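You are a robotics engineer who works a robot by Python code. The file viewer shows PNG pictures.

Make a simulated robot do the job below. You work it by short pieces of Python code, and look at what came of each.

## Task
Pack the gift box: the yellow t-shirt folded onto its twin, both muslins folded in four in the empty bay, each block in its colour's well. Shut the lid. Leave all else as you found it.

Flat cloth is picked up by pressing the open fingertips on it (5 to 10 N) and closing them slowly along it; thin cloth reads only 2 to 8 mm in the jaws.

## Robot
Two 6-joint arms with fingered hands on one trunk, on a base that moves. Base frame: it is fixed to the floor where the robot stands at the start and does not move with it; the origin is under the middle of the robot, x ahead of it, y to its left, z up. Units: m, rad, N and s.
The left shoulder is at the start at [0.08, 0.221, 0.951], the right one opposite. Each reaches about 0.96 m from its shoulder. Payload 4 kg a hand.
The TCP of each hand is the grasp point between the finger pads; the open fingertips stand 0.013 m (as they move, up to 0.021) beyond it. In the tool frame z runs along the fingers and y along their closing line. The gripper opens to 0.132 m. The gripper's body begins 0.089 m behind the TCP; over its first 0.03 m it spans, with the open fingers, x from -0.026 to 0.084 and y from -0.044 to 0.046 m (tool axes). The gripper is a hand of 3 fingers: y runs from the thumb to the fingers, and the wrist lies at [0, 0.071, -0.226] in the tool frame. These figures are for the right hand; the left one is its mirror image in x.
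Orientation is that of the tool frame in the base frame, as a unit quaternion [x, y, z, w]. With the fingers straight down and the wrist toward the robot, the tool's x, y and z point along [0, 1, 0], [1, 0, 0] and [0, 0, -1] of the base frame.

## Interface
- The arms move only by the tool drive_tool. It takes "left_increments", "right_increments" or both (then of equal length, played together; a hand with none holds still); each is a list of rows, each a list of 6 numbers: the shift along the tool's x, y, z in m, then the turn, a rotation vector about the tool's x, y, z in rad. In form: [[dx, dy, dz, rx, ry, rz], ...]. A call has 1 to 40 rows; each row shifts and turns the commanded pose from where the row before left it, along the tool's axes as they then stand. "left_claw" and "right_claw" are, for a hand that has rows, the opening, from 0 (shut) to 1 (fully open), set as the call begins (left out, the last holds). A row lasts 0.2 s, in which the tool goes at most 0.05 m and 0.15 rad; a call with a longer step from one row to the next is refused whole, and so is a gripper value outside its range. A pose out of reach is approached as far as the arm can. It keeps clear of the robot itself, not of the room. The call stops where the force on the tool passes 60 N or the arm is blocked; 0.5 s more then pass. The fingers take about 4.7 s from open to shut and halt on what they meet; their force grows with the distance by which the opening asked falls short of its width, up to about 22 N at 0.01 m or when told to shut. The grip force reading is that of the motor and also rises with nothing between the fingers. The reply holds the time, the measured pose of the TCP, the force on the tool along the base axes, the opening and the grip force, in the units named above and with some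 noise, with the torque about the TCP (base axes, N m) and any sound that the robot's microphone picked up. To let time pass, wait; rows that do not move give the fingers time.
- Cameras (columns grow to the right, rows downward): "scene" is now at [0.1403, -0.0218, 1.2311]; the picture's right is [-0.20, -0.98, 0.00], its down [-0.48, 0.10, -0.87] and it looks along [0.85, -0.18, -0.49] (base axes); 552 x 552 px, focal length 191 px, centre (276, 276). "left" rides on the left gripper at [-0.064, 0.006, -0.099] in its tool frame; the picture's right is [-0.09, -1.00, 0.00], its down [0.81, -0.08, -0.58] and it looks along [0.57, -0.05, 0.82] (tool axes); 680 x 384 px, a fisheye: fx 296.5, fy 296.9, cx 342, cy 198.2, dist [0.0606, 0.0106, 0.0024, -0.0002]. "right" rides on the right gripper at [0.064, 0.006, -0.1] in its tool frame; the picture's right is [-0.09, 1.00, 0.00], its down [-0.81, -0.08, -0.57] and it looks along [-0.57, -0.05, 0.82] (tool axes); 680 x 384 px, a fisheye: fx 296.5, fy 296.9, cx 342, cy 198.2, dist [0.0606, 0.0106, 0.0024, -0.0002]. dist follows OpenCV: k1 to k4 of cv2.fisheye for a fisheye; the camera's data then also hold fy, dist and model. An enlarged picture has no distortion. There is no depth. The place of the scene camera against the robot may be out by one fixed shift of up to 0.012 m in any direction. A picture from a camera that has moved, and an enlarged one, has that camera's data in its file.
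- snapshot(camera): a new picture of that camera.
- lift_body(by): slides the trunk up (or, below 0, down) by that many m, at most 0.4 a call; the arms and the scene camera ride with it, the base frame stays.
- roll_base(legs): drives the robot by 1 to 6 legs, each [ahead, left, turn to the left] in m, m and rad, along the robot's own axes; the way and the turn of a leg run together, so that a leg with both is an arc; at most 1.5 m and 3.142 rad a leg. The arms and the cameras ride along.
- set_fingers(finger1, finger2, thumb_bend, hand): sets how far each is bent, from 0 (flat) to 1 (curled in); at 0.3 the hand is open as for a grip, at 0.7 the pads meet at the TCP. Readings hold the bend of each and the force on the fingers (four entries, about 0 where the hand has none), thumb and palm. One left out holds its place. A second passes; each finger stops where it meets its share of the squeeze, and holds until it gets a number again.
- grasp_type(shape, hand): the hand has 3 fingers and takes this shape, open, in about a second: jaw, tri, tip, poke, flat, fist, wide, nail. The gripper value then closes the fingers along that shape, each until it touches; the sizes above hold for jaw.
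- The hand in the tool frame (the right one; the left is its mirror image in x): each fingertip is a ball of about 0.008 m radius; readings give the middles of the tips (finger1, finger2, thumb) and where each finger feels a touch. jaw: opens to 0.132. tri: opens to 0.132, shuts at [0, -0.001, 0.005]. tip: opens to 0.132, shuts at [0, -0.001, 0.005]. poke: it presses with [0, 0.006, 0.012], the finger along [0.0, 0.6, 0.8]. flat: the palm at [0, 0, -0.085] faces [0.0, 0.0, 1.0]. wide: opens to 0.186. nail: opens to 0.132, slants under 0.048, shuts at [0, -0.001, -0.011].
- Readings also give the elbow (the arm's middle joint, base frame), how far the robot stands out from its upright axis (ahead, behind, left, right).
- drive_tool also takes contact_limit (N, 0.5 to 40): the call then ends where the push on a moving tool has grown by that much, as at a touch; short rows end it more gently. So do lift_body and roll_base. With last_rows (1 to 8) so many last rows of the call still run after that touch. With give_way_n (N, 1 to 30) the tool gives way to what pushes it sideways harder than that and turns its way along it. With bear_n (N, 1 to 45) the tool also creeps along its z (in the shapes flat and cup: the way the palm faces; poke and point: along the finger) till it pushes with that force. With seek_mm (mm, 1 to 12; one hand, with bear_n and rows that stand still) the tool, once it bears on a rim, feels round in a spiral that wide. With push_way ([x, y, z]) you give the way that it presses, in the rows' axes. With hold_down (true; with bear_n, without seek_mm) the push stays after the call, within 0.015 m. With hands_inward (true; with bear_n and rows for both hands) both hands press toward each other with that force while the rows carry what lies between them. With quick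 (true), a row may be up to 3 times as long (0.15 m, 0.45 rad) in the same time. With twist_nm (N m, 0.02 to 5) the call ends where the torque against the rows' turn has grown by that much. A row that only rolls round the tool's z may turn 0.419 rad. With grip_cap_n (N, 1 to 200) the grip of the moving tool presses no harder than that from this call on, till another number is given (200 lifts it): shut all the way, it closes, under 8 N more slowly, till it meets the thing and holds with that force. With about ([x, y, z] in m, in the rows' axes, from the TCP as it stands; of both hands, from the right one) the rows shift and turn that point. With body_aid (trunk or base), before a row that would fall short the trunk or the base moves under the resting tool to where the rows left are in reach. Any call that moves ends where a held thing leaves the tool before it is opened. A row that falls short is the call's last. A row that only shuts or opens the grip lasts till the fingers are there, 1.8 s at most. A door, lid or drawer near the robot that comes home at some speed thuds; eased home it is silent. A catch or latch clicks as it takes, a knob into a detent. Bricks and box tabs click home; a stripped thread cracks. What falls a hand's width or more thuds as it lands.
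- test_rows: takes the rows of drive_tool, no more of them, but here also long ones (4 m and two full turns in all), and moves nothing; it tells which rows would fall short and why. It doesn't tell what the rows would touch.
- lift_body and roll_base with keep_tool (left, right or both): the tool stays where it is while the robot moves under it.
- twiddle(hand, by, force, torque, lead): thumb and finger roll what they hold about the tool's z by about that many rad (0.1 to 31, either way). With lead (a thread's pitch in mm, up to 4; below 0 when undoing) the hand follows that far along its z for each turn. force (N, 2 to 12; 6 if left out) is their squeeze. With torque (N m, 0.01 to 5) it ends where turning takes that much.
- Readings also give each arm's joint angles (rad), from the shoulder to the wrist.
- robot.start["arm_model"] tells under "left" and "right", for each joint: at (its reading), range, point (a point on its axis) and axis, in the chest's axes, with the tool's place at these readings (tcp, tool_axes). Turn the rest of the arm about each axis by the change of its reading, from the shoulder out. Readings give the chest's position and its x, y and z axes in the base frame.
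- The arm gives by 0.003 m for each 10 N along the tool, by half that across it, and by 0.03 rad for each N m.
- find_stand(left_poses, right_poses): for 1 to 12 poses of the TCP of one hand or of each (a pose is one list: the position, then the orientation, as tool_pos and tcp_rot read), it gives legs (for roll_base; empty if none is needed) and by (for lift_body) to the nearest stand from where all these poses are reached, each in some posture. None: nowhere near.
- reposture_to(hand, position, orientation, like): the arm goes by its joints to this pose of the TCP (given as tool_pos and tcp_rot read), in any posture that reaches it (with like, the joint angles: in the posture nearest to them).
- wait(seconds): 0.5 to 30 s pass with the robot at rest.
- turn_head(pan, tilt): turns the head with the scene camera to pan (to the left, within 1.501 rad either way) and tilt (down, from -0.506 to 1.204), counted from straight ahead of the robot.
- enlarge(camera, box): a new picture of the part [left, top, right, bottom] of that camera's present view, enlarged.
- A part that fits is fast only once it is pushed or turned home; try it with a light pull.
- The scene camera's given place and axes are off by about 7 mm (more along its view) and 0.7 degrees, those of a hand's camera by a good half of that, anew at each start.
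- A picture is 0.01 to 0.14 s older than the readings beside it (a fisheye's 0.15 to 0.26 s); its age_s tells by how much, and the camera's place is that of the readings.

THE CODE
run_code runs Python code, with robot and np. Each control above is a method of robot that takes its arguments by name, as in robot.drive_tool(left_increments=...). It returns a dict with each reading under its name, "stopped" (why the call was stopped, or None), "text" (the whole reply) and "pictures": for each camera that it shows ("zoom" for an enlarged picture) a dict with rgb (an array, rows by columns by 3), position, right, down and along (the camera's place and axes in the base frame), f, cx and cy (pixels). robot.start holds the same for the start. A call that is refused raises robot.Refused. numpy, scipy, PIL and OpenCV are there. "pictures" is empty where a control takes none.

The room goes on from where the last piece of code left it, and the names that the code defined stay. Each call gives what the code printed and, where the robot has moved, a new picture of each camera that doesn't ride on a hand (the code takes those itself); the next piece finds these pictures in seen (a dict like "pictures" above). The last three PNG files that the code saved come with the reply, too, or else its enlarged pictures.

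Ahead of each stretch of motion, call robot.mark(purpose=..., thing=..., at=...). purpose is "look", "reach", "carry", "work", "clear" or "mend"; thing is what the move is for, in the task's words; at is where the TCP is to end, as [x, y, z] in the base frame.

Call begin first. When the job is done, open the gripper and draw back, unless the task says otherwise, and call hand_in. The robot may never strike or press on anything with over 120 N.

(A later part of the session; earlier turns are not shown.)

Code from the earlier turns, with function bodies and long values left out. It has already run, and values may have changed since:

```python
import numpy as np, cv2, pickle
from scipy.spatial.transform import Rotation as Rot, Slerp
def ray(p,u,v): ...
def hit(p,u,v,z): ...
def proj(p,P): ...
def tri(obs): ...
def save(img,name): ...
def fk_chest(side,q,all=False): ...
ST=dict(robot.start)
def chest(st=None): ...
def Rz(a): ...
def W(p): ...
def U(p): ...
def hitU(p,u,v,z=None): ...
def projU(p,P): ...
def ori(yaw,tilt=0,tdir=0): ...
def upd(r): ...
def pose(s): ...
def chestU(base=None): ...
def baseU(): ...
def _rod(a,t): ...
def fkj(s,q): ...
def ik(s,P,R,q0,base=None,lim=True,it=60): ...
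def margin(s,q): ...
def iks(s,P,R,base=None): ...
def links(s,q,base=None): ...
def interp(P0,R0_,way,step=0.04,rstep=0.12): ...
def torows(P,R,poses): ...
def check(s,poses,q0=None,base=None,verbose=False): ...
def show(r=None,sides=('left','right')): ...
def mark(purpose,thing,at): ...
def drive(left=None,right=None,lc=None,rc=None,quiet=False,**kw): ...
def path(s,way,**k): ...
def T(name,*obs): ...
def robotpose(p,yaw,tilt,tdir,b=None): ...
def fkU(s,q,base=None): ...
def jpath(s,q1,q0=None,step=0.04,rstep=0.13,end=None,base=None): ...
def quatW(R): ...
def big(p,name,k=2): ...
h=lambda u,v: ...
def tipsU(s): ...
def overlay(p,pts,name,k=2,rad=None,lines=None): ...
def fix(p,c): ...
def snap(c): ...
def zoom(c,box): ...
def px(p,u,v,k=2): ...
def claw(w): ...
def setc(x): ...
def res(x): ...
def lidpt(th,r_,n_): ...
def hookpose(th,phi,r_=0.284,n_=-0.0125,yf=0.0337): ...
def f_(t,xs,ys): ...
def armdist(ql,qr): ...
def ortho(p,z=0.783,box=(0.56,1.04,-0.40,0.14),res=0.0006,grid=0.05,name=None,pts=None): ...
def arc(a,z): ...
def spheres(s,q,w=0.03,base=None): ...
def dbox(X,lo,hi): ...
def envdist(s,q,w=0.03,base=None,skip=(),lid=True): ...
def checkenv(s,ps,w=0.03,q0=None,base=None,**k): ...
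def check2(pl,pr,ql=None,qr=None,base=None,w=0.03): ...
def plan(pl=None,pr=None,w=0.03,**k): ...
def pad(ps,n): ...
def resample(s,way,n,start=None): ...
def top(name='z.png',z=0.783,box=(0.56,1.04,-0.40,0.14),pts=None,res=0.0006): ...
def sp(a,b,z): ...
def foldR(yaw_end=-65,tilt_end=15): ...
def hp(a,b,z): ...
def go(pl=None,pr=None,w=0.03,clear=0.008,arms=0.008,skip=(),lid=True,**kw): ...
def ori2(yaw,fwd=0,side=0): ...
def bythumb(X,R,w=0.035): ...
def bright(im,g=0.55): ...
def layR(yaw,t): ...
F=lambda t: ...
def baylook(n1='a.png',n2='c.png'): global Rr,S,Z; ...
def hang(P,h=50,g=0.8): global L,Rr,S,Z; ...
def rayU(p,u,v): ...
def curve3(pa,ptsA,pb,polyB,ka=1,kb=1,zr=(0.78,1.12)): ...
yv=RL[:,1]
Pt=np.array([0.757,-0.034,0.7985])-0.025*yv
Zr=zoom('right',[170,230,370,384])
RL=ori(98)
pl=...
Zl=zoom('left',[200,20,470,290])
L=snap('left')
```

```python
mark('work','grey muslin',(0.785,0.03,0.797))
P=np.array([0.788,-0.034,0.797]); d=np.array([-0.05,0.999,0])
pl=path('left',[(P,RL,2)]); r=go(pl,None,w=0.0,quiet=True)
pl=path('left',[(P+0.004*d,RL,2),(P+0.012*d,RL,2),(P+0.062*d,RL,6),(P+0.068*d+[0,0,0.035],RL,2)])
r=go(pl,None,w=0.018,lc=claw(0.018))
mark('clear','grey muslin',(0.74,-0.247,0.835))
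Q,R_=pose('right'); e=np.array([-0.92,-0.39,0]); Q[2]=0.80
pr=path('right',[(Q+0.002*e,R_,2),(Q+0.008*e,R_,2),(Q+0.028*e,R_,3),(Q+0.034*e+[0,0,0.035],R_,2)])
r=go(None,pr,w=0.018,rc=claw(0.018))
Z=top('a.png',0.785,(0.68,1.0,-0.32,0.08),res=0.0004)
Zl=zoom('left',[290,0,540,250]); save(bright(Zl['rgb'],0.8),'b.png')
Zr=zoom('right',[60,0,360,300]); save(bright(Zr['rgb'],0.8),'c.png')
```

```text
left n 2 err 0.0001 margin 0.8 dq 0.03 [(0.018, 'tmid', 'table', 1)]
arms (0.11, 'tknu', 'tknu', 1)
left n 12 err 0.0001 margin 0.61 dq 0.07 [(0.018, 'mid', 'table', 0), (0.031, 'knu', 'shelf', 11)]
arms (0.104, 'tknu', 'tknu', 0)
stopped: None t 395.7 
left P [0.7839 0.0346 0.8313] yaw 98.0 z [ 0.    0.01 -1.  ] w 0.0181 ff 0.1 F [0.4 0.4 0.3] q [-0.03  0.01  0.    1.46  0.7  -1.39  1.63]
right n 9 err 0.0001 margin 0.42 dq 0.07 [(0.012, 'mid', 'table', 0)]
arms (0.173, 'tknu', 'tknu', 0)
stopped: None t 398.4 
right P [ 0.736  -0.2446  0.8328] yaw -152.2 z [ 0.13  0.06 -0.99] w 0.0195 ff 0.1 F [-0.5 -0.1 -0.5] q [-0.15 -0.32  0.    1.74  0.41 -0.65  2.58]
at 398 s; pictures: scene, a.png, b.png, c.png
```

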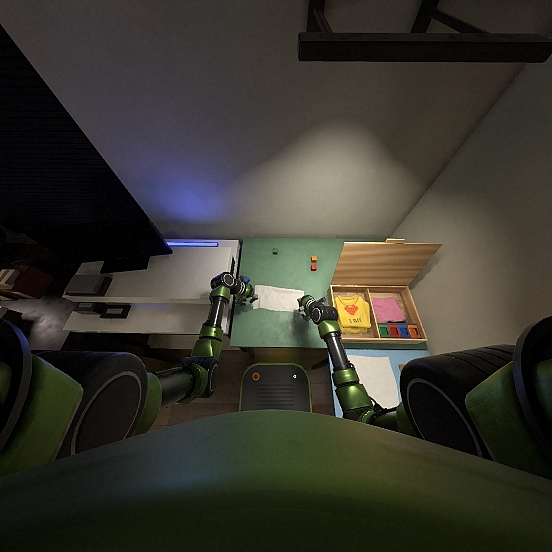

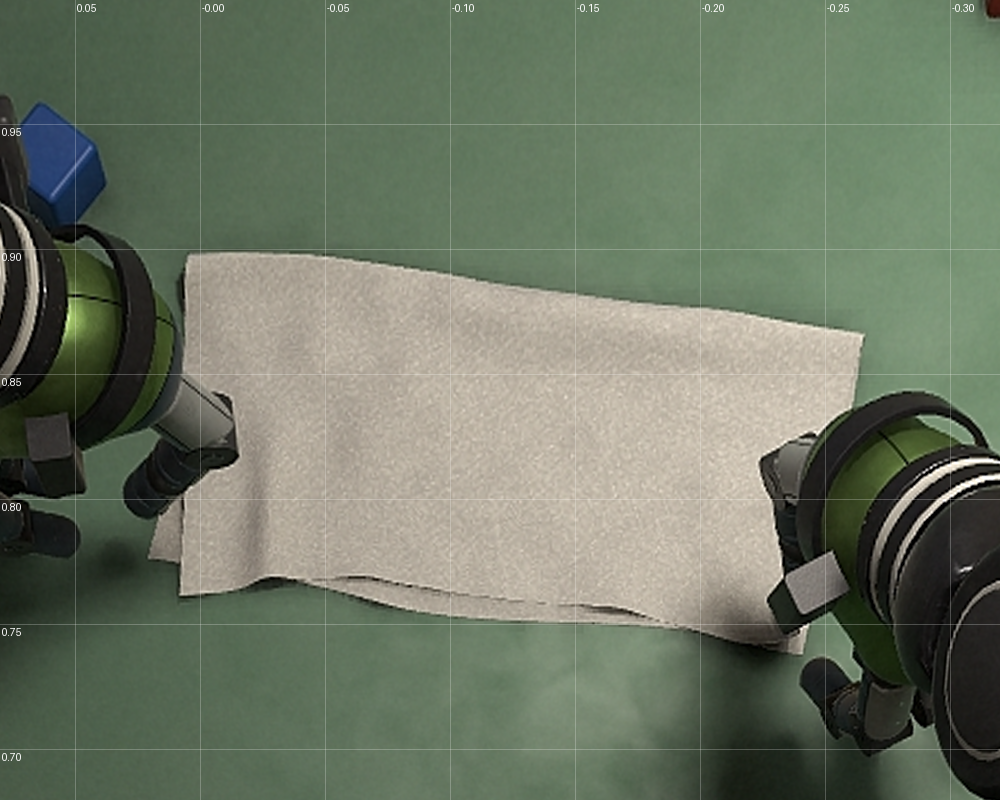

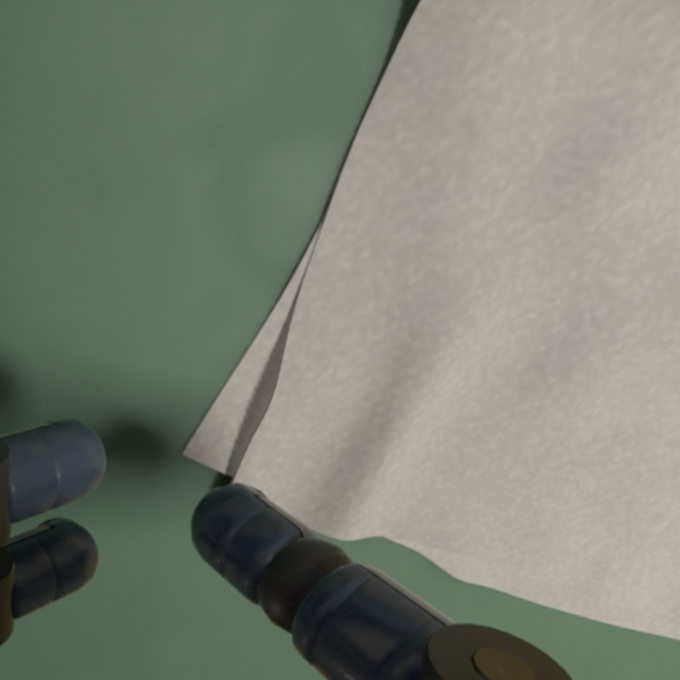

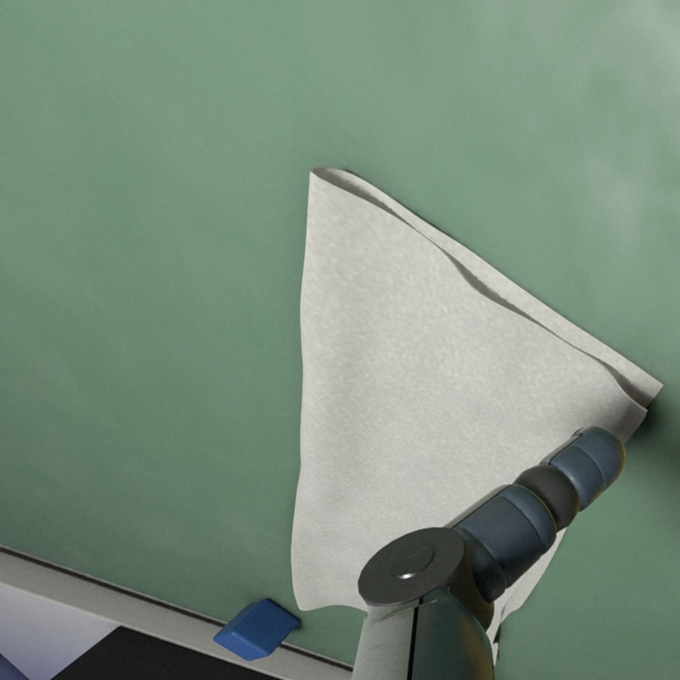

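```python
Zb=top('a.png',0.809,(0.88,1.20,-0.38,0.11),res=0.0004)
b0=baseU()
for name,P,yaws in(('green',(1.125,-0.102,0.808),(-95,-185)),('blue',(0.928,0.058,0.808),(-55,-145)),('orange',(1.068,-0.335,0.808),(-90,-180)),('red',(1.008,-0.325,0.808),(-90,-180))):
    for cz in(1.30,1.40,1.50):
        b=(b0[0],b0[1],b0[2],cz); o=[]
        for yaw in yaws:
            for t in(0,20,35):
                td=yaw+90 if yaw>-120 else yaw+180
                q,e=ik('right',np.array(P),ori(yaw,t,td),[-0.2,0.6,0,0.9,0.6,-1.0,1.8],b)
                if e<0.001 and q[3]>0.35: o.append((yaw,t,round(float(q[3]),2),round(float(margin('right',q)),2),envdist('right',q,0.05,b)[0]))
        print(name,cz,o)
```

```text
green 1.3 [(-95, 35, 0.79, 0.76, 0.02)]
green 1.4 []
green 1.5 []
blue 1.3 [(-55, 0, 0.49, 0.46, 0.008), (-55, 20, 1.11, 0.53, 0.012), (-55, 35, 1.31, 0.7, 0.013)]
blue 1.4 [(-55, 20, 0.72, 0.68, 0.012), (-55, 35, 0.96, 0.91, 0.013)]
blue 1.5 []
orange 1.3 [(-90, 20, 1.02, 0.54, -0.05), (-90, 35, 1.23, 0.7, -0.042)]
orange 1.4 [(-90, 20, 0.55, 0.51, -0.045), (-90, 35, 0.86, 0.82, -0.039), (-180, 35, 1.03, 0.03, -0.021)]
orange 1.5 []
red 1.3 [(-90, 0, 0.95, 0.3, -0.037), (-90, 20, 1.35, 0.45, -0.038), (-90, 35, 1.5, 0.64, -0.039)]
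red 1.4 [(-90, 0, 0.41, 0.38, -0.041), (-90, 20, 1.04, 0.67, -0.035), (-90, 35, 1.19, 0.84, -0.035)]
red 1.5 [(-90, 35, 0.64, 0.61, -0.04)]
at 398 s; pictures: a.png
```

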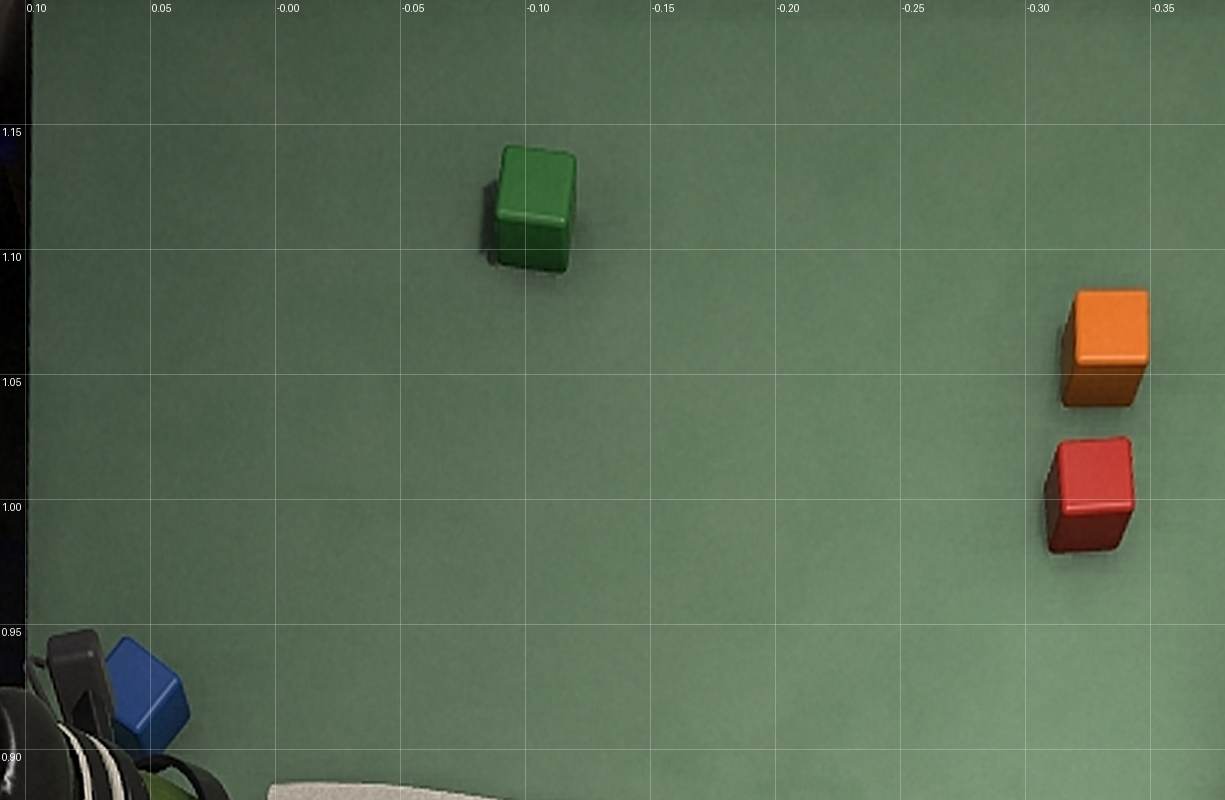

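```python
def gR(yaw,a,b):
    """closing line toward yaw; a: lean about the closing line (+ = fingers toward the camera side), b: lean toward the finger side"""
    return ori(yaw)@Rot.from_euler('y',a,degrees=True).as_matrix()@Rot.from_euler('x',-b,degrees=True).as_matrix()
print(gR(-90,30,0)[:,2].round(2),gR(-90,0,20)[:,2].round(2))
BL={'green':((1.126,-0.104),-6),'blue':((0.925,0.058),37),'orange':((1.069,-0.334),0),'red':((1.010,-0.328),2)}
WV={'green':-0.6185,'red':-0.6641,'blue':-0.7097,'orange':-0.7553}
seeds=[[-0.2,0.6,0,0.9,0.6,-1.0,1.8],[0,0.4,0,1.2,-0.5,-0.8,2.4],[0.9,0.2,0,1.8,0.8,-1.5,1.2],[0,0.5,0,1.0,1.2,-0.6,1.0]]
def feas(P,R,b,w=0.045,skip=()):
    best=None
    for s0 in seeds:
        q,e=ik('right',np.array(P),R,s0,b,it=40)
        if e<0.001 and q[3]>0.4 and q[5]<-0.25:
            c=(round(float(margin('right',q)),2),envdist('right',q,w,b,skip=skip),q.round(2))
            if c[0]>0.08: return c
    return None
import itertools
res={}
for cz in(1.28,1.36):
    b=(b0[0],b0[1],b0[2],cz)
    for name,((u,v),ang) in BL.items():
        out=[]
        for k,a,bb in itertools.product((-90,-180,0),(-35,-20,0,20,35),(-15,0,15)):
            c=feas((u,v,0.806),gR(ang+k,a,bb),b)
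            if c and c[1][0]>0.006:
                pl_=[]
                for k2 in(-90,-180):
                    d=feas((0.638,WV[name],0.875),gR(k2,a,bb),b,w=0.03,skip=('wells','bF','bR','div'))
                    if d and d[1][0]>0.006: pl_.append((k2,d[0]))
                out.append((k,a,bb,c[0],c[1][0],pl_))
        print(cz,name); [print('    ',o) for o in out]
```

```text
[ 0.5   0.   -0.87] [ 0.   -0.34 -0.94]
1.28 green
     (-90, 20, 0, 0.38, 0.022, [(-180, 0.17)])
     (-90, 35, -15, 0.78, 0.008, [(-180, 0.13)])
     (-90, 35, 0, 0.83, 0.018, [(-180, 0.13)])
     (-90, 35, 15, 0.69, 0.014, [(-180, 0.22)])
1.28 blue
     (-90, 0, 0, 0.39, 0.011, [(-180, 0.18)])
     (-90, 20, -15, 0.41, 0.01, [(-180, 0.38)])
     (-90, 20, 0, 0.47, 0.014, [(-180, 0.38)])
     (-90, 35, -15, 0.51, 0.008, [(-180, 0.31)])
     (-90, 35, 0, 0.64, 0.015, [(-180, 0.3)])
1.28 orange
1.28 red
1.36 green
1.36 blue
     (-90, 20, -15, 0.57, 0.01, [(-180, 0.54)])
     (-90, 20, 0, 0.65, 0.014, [(-180, 0.53)])
     (-90, 35, -15, 0.63, 0.008, [(-180, 0.5)])
     (-90, 35, 0, 0.8, 0.015, [(-180, 0.48)])
     (-180, -35, -15, 0.27, 0.008, [(-180, 0.23)])
     (-180, -35, 0, 0.29, 0.018, [])
     (-180, -20, -15, 0.09, 0.01, [(-180, 0.3)])
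1.36 orange
1.36 red
     (0, -20, 15, 0.16, 0.014, [])
     (0, 0, 15, 0.12, 0.014, [(-180, 0.25)])
at 398 s; pictures: none, as the robot has not moved
```

```python
Pt=np.array([0.820,-0.112,0.80]); RR=ori(-98)
mark('reach','grey muslin',Pt)
pl=path('left',[((0.80,0.035,0.92),ori(97,5,0),3),((0.87,0.03,1.09),ori(92,22,0),7)])
pr=path('right',[((0.765,-0.21,0.85),ori(-132,4,45),3),((0.812,-0.128,0.842),RR,6),((0.820,-0.112,0.822),RR,2),(Pt,RR,3)])
r=go(pl,pr,w=0.036,rc=claw(0.036))
r=drive(right=[pose('right')]*6,bear_n=7)
r=drive(right=[pose('right')]*8,rc=0,bear_n=7)
print(ST['right_fingertips'])
Z=top('a.png',0.785,(0.68,1.0,-0.32,0.08),res=0.0004)
Rr=snap('right'); big(Rr,'c.png')
```

```text
left n 10 err 0.0 margin 0.31 dq 0.09 [(0.024, 'knu', 'shelf', 1)]
right n 14 err 0.0002 margin 0.54 dq 0.12 [(0.021, 'tmid', 'table', 13)]
arms (0.096, 'tknu', 'wrist', 10)
stopped: None t 401.7 
left P [0.8703 0.0307 1.0902] yaw 91.9 z [ 0.38 -0.   -0.93] w 0.0181 ff 0.0 F [0.2 1.  1. ] q [-0.03  0.13  0.    2.05  0.7  -1.7   1.76]
right P [ 0.8189 -0.1119  0.7991] yaw -97.7 z [-0.01  0.   -1.  ] w 0.0361 ff 0.0 F [-0.3 -0.2  0.5] q [-0.34  0.21  0.    1.12  0.71 -1.08  1.79]
stopped: None t 403.1 
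right P [ 0.8197 -0.1111  0.7946] yaw -97.8 z [-0. -0. -1.] w 0.0368 ff 0.0 F [-1.8 -0.8  6.7] q [-0.34  0.22  0.    1.09  0.71 -1.07  1.78]
stopped: None t 406.9 
right P [ 0.8202 -0.111   0.7943] yaw -97.7 z [-0.01  0.   -1.  ] w 0.002 ff 22.0 F [-1.  -0.2  7.7] q [-0.34  0.22  0.    1.09  0.71 -1.07  1.77]
[[0.0121, 0.0092, 0.0048], [-0.012, 0.0077, 0.006], [0.0007, -0.0072, 0.0029]]
at 407 s; pictures: scene, a.png, c.png
```

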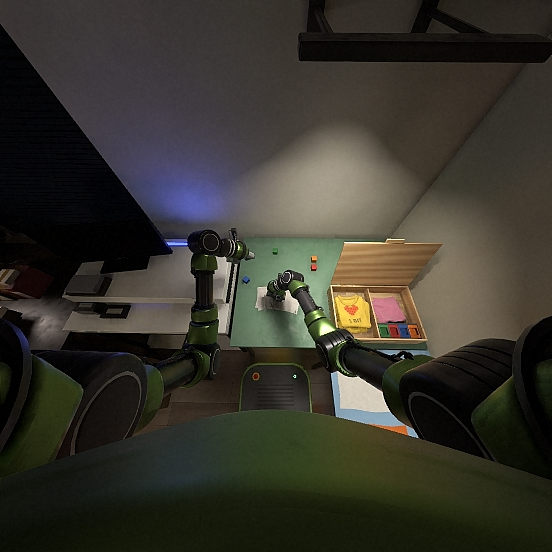

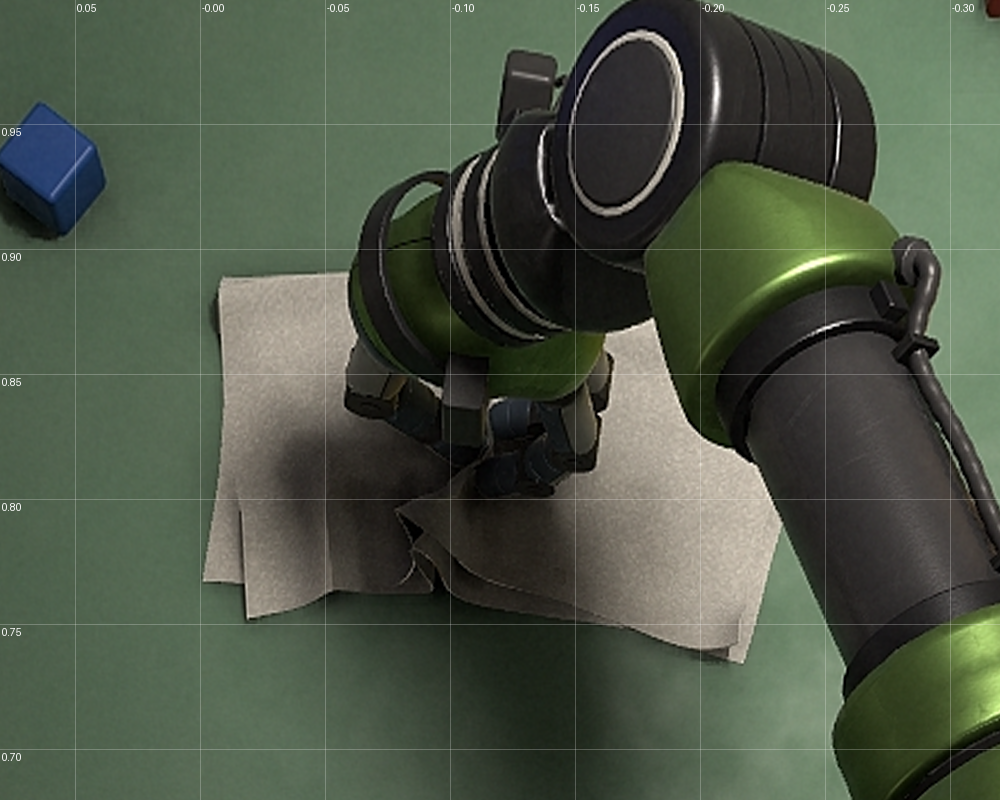

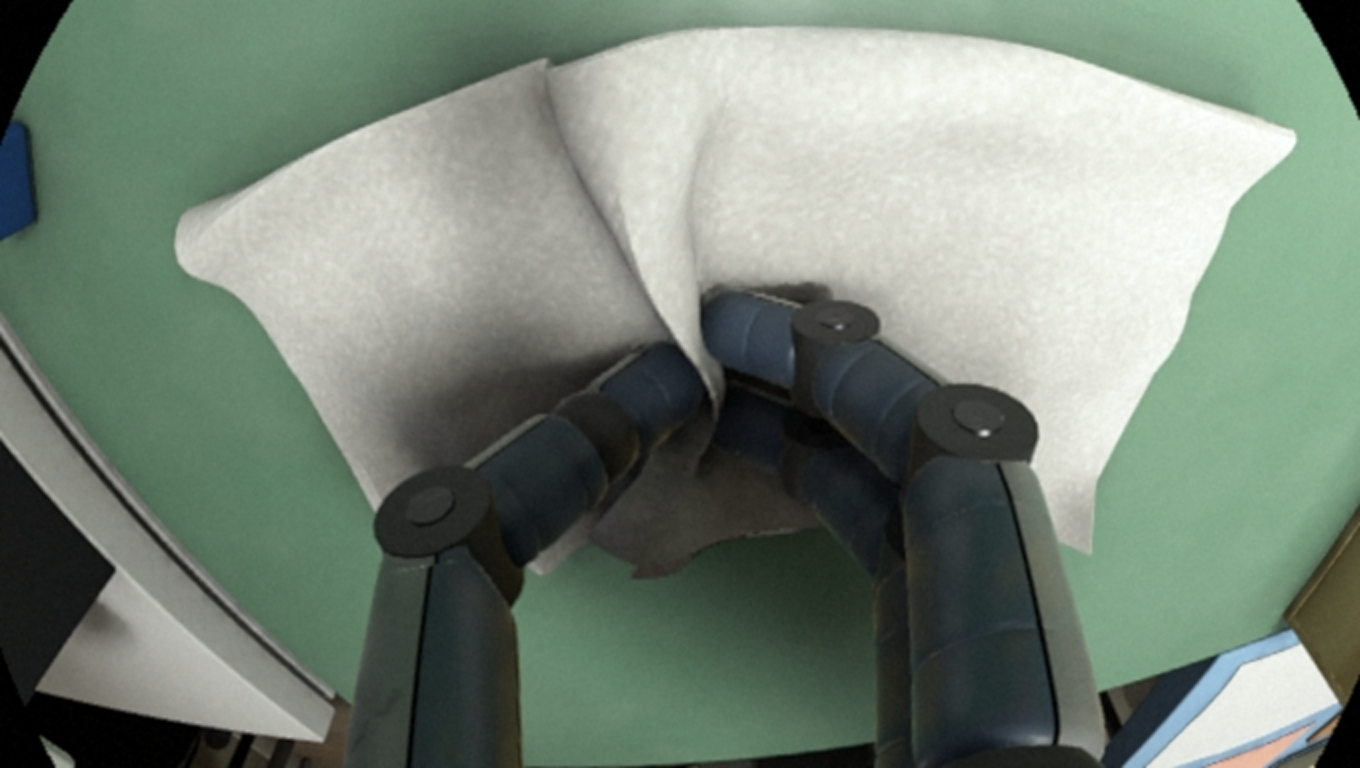

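```python
mark('carry','grey muslin',(0.785,-0.69,0.975))
way=[((0.82,-0.111,0.83),RR,3),((0.818,-0.115,0.93),ori(-101,5,79),5),((0.795,-0.20,1.0),ori(-122,17,58)),((0.77,-0.40,1.012),ori(-152,30,28)),((0.772,-0.59,0.998),ori(-172,38,8)),((0.785,-0.69,0.975),ori(180,40,0))]
pr=path('right',way,step=0.035,rstep=0.11); plan(None,pr,w=0.005)
r=go(None,pr,w=0.005); print(ST['right_fingertips'])
S=snap('scene'); c=projU(S,[(0.77,-0.69,0.88)])[0]; Z=zoom('scene',[c[0]-42,c[1]-42,c[0]+42,c[1]+42]); save(bright(cv2.resize(Z['rgb'],None,fx=2,fy=2,interpolation=cv2.INTER_CUBIC),0.8),'a.png')
Rr=snap('right'); big(Rr,'c.png')
```

```text
right n 27 err 0.0 margin 0.47 dq 0.12 q [ 1.09  0.07  0.    1.52  1.36 -1.1   1.69] step 0.034 0.11 [(0.027, 'mid', 'table', 0), (0.085, 'ttip', 'lid', 26)]
arms (0.083, 'tknu', 'body', 7)
right n 27 err 0.0 margin 0.47 dq 0.12 [(0.027, 'mid', 'table', 0), (0.085, 'ttip', 'lid', 26)]
arms (0.083, 'tknu', 'body', 7)
stopped: None t 412.9 
right P [ 0.7822 -0.6919  0.9724] yaw -179.6 z [ 0.65 -0.   -0.76] w 0.0018 ff 21.5 F [-1.   0.3 -0.8] q [ 1.1   0.06  0.    1.52  1.37 -1.11  1.68]
[[0.012, 0.009, 0.0043], [-0.0115, 0.0069, 0.0046], [0.0001, -0.0053, 0.0033]]
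at 414 s; pictures: scene, a.png, c.png
```

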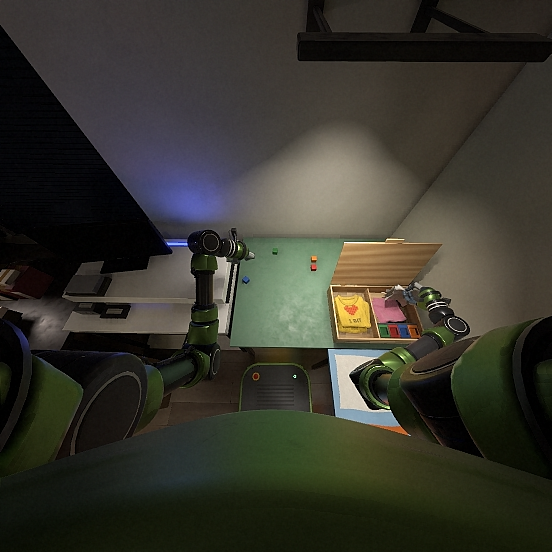

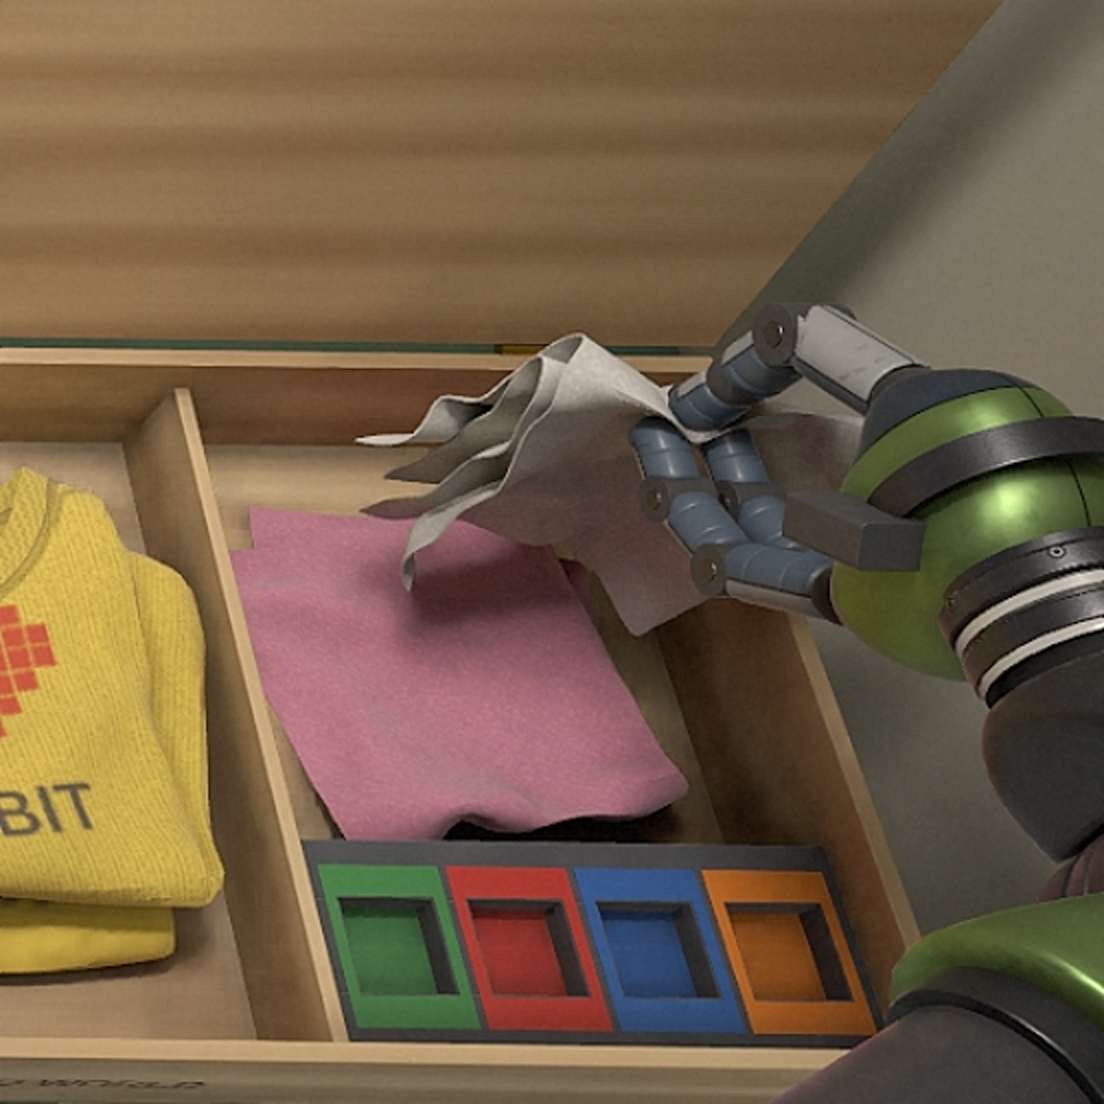

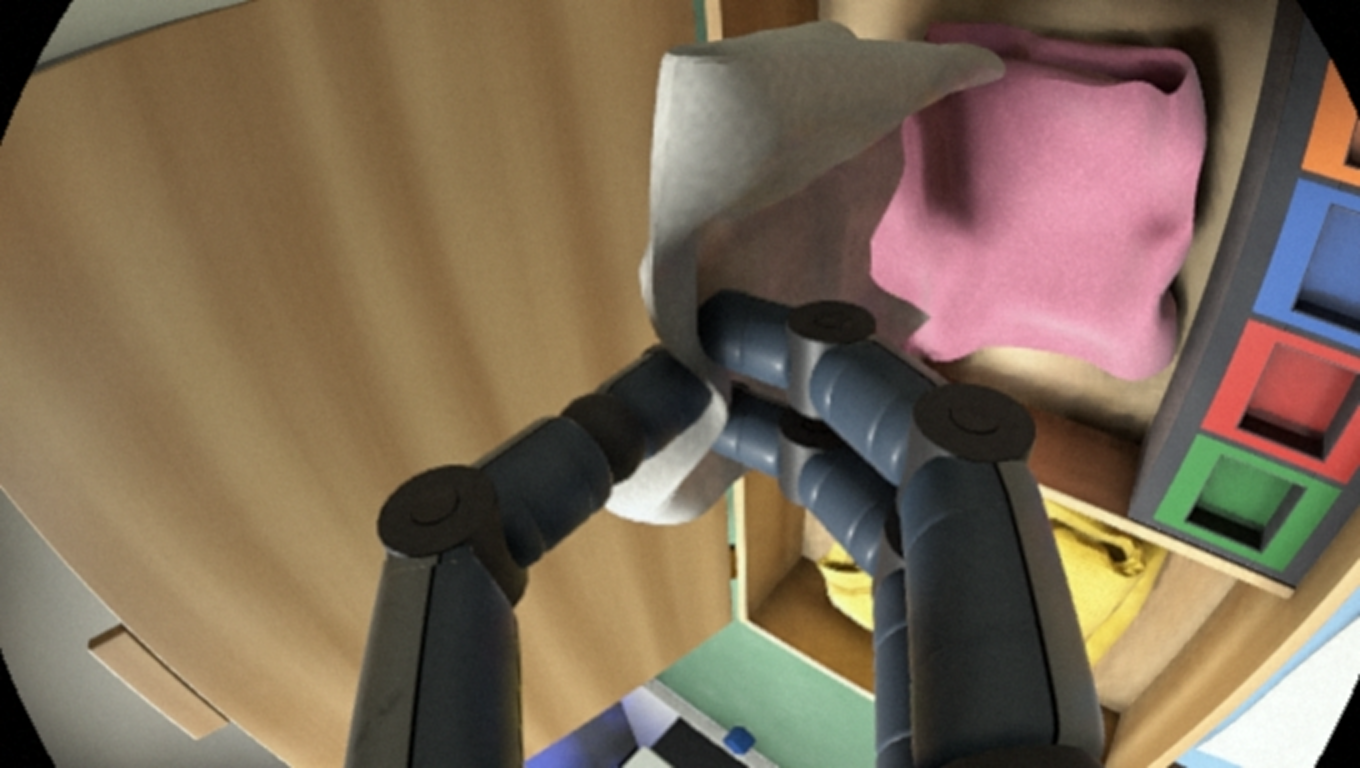

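```python
S=snap('scene'); Z=zoom('scene',[c[0]-42,c[1]-42,c[0]+42,c[1]+42]); save(bright(cv2.resize(Z['rgb'],None,fx=2,fy=2,interpolation=cv2.INTER_CUBIC),0.8),'a.png')
Rr=snap('right'); big(Rr,'c.png')
T('bottom R corner',px(Z,637,635),px(Rr,1003,68))
T('bottom L outer?',px(Z,410,591),px(Rr,950,387))
T('bottom L inner?',px(Z,360,512),px(Rr,930,320))
for n,(a,b) in dict(c1=(356,441),c2=(384,478),c3=(360,512),c4=(410,591)).items():
    print(n,[hitU(*px(Z,a,b),z).round(3) for z in (0.84,0.86,0.88)])
```

```text
bottom R corner [ 0.7607 -0.7462  0.8296] [0.0013 0.0013]
bottom L outer? [ 0.759  -0.641   0.8674] [0.0026 0.0026]
bottom L inner? [ 0.7902 -0.6463  0.8395] [0.0137 0.0137]
c1 [array([ 0.835, -0.654,  0.84 ]), array([ 0.826, -0.642,  0.86 ]), array([ 0.817, -0.63 ,  0.88 ])]
c2 [array([ 0.819, -0.661,  0.84 ]), array([ 0.81 , -0.648,  0.86 ]), array([ 0.802, -0.636,  0.88 ])]
c3 [array([ 0.805, -0.647,  0.84 ]), array([ 0.796, -0.635,  0.86 ]), array([ 0.788, -0.624,  0.88 ])]
c4 [array([ 0.772, -0.658,  0.84 ]), array([ 0.765, -0.646,  0.86 ]), array([ 0.757, -0.634,  0.88 ])]
at 415 s; pictures: a.png, c.png
```

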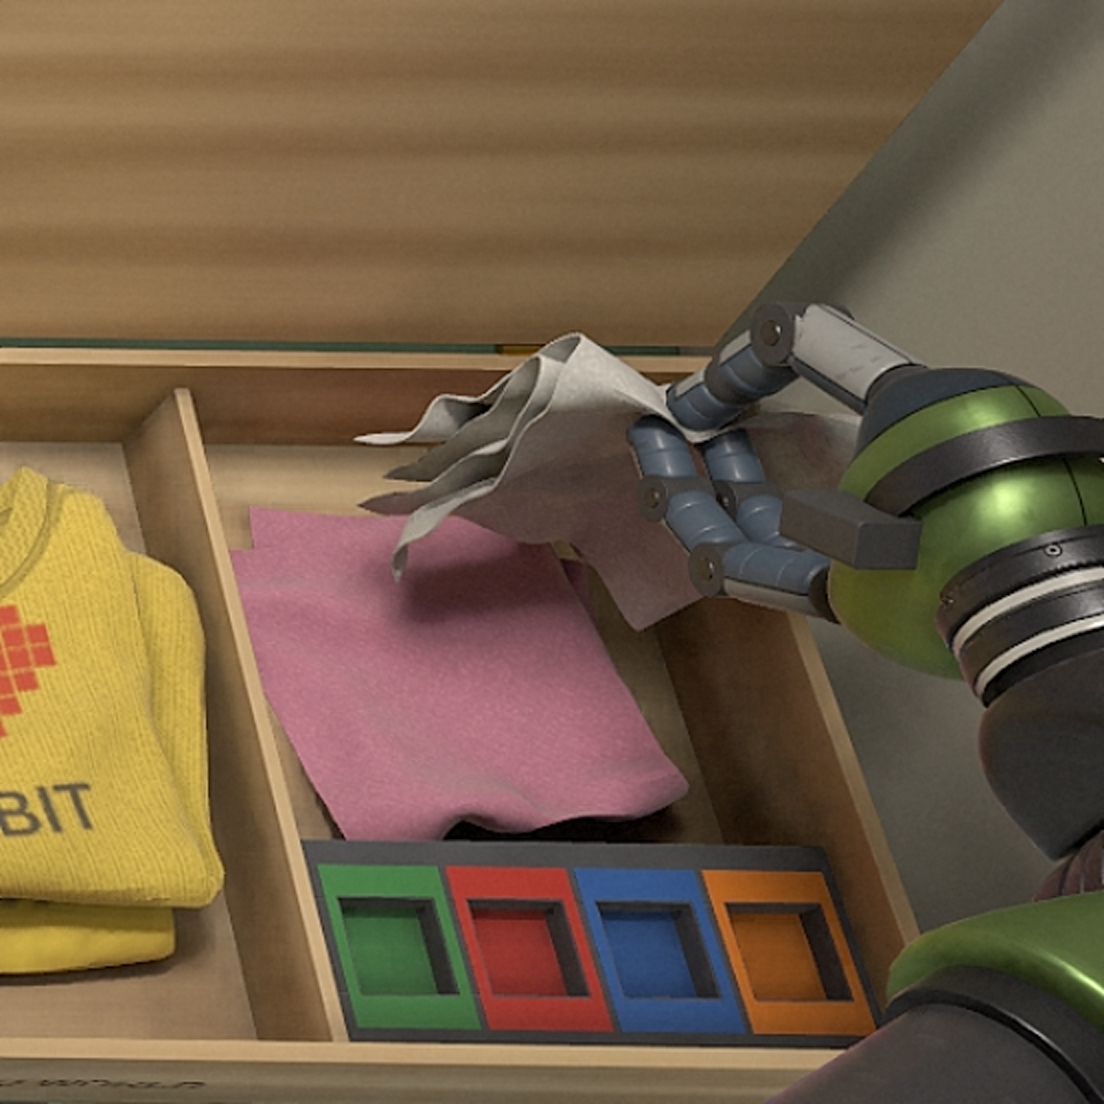

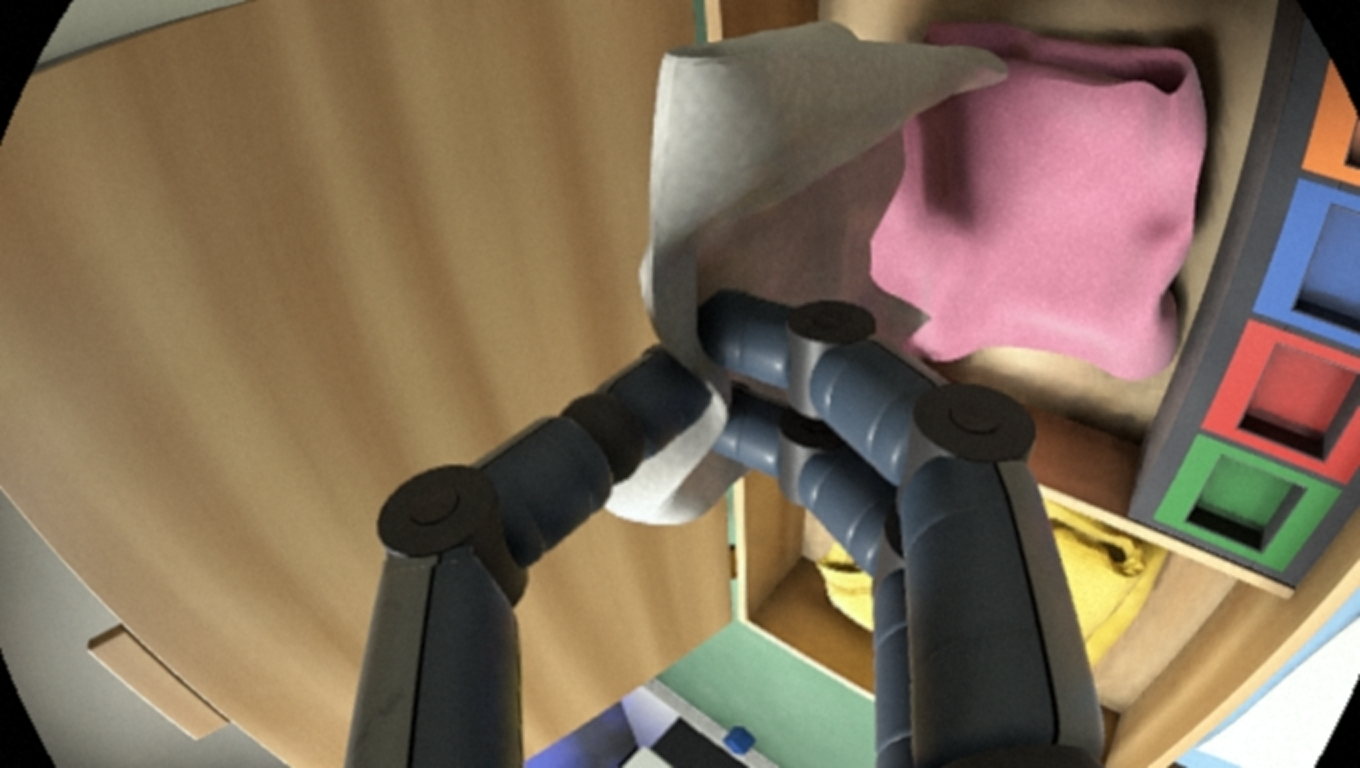

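```python
mark('carry','grey muslin',(0.765,-0.688,0.878))
way=[((0.812,-0.689,0.958),F(43),3),((0.843,-0.688,0.942),F(46),3),((0.843,-0.688,0.924),F(46),2),((0.82,-0.688,0.912),F(45),3),((0.795,-0.688,0.898),F(43),3),((0.765,-0.688,0.878),F(37),4)]
pr=path('right',way); r=go(None,pr,w=0.01)
baylook()
```

```text
right n 18 err 0.0002 margin 0.75 dq 0.05 [(0.016, 'ttip', 'lid', 7), (0.034, 'knu', 'wells', 17)]
arms (0.346, 'elb', 'elb', 0)
stopped: None t 419.5 
right P [ 0.7649 -0.6869  0.8786] yaw 179.5 z [ 0.6  0.  -0.8] w 0.0018 ff 22.4 F [-0.5  0.1 -1.1] q [ 1.12  0.09  0.    1.24  1.44 -1.08  1.43]
at 419 s; pictures: scene, a.png, c.png
```

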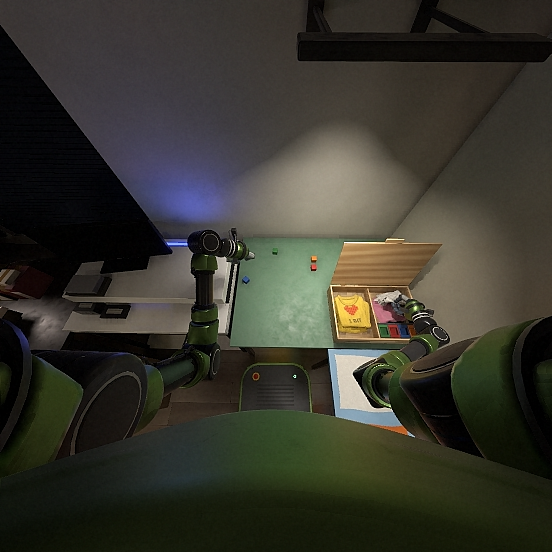

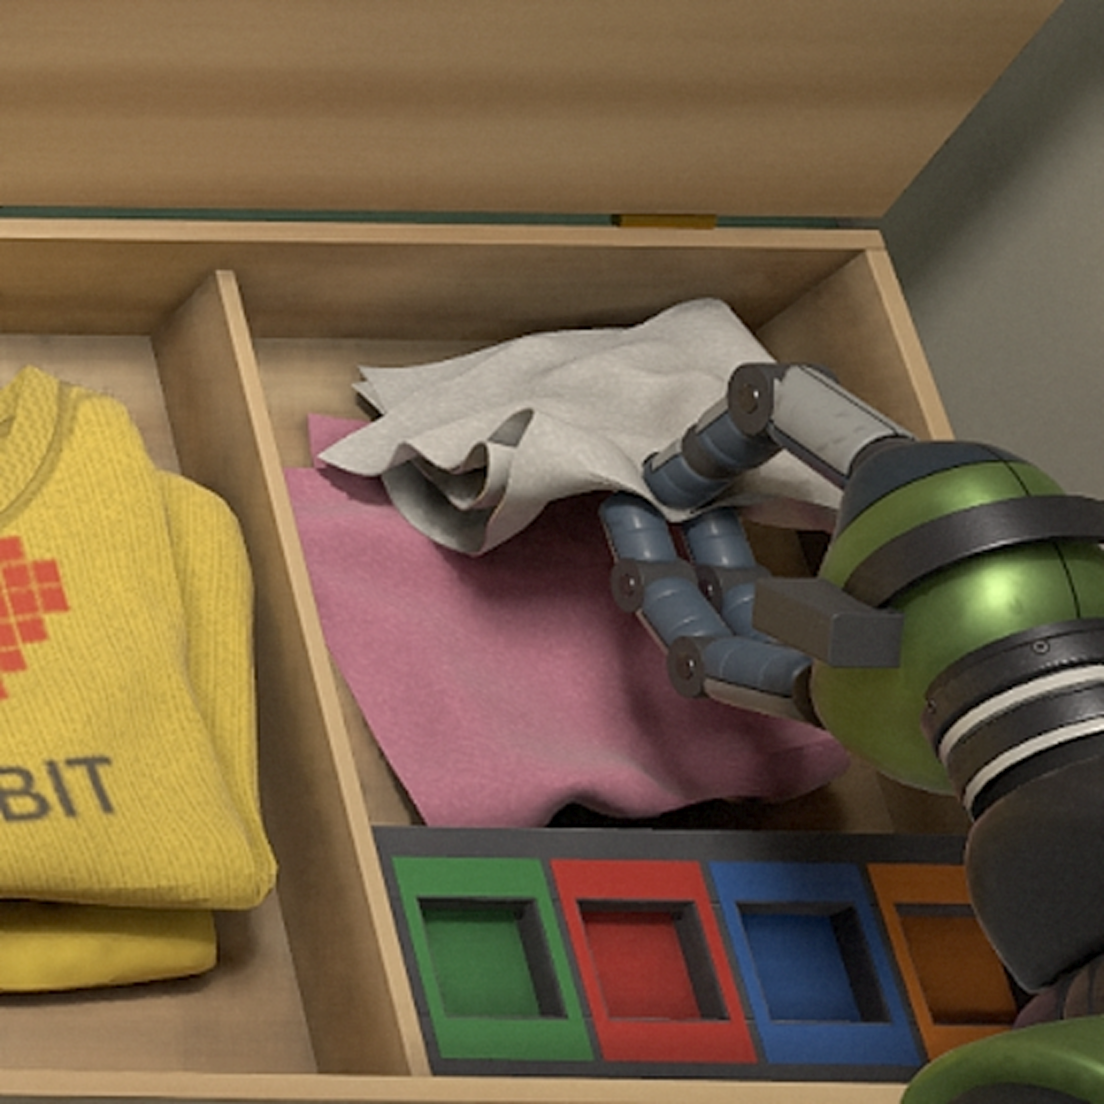

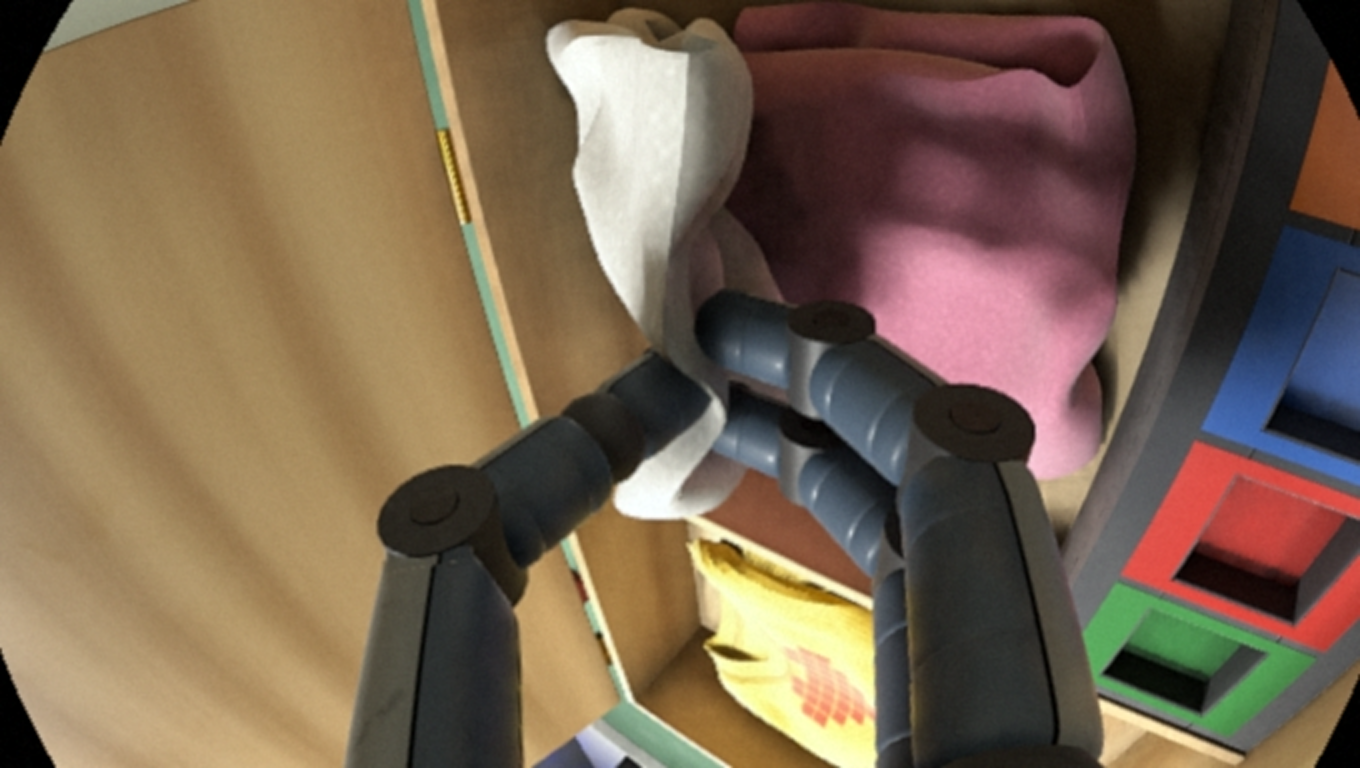

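```python
mark('carry','grey muslin',(0.726,-0.686,0.853))
way=[((0.742,-0.687,0.868),F(28),3),((0.726,-0.686,0.853),F(16),4)]
pr=path('right',way); r=go(None,pr,w=0.006,clear=0.004)
baylook()
```

```text
right n 7 err 0.0 margin 0.75 dq 0.07 [(0.01, 'mid', 'wells', 6)]
arms (0.349, 'elb', 'elb', 2)
stopped: None t 421.3 
right P [ 0.7267 -0.6857  0.853 ] yaw 179.9 z [ 0.27 -0.   -0.96] w 0.0017 ff 21.8 F [-0.3 -0.4  0.1] q [ 1.06  0.09  0.    1.35  0.96 -1.08  1.77]
at 421 s; pictures: scene, a.png, c.png
```

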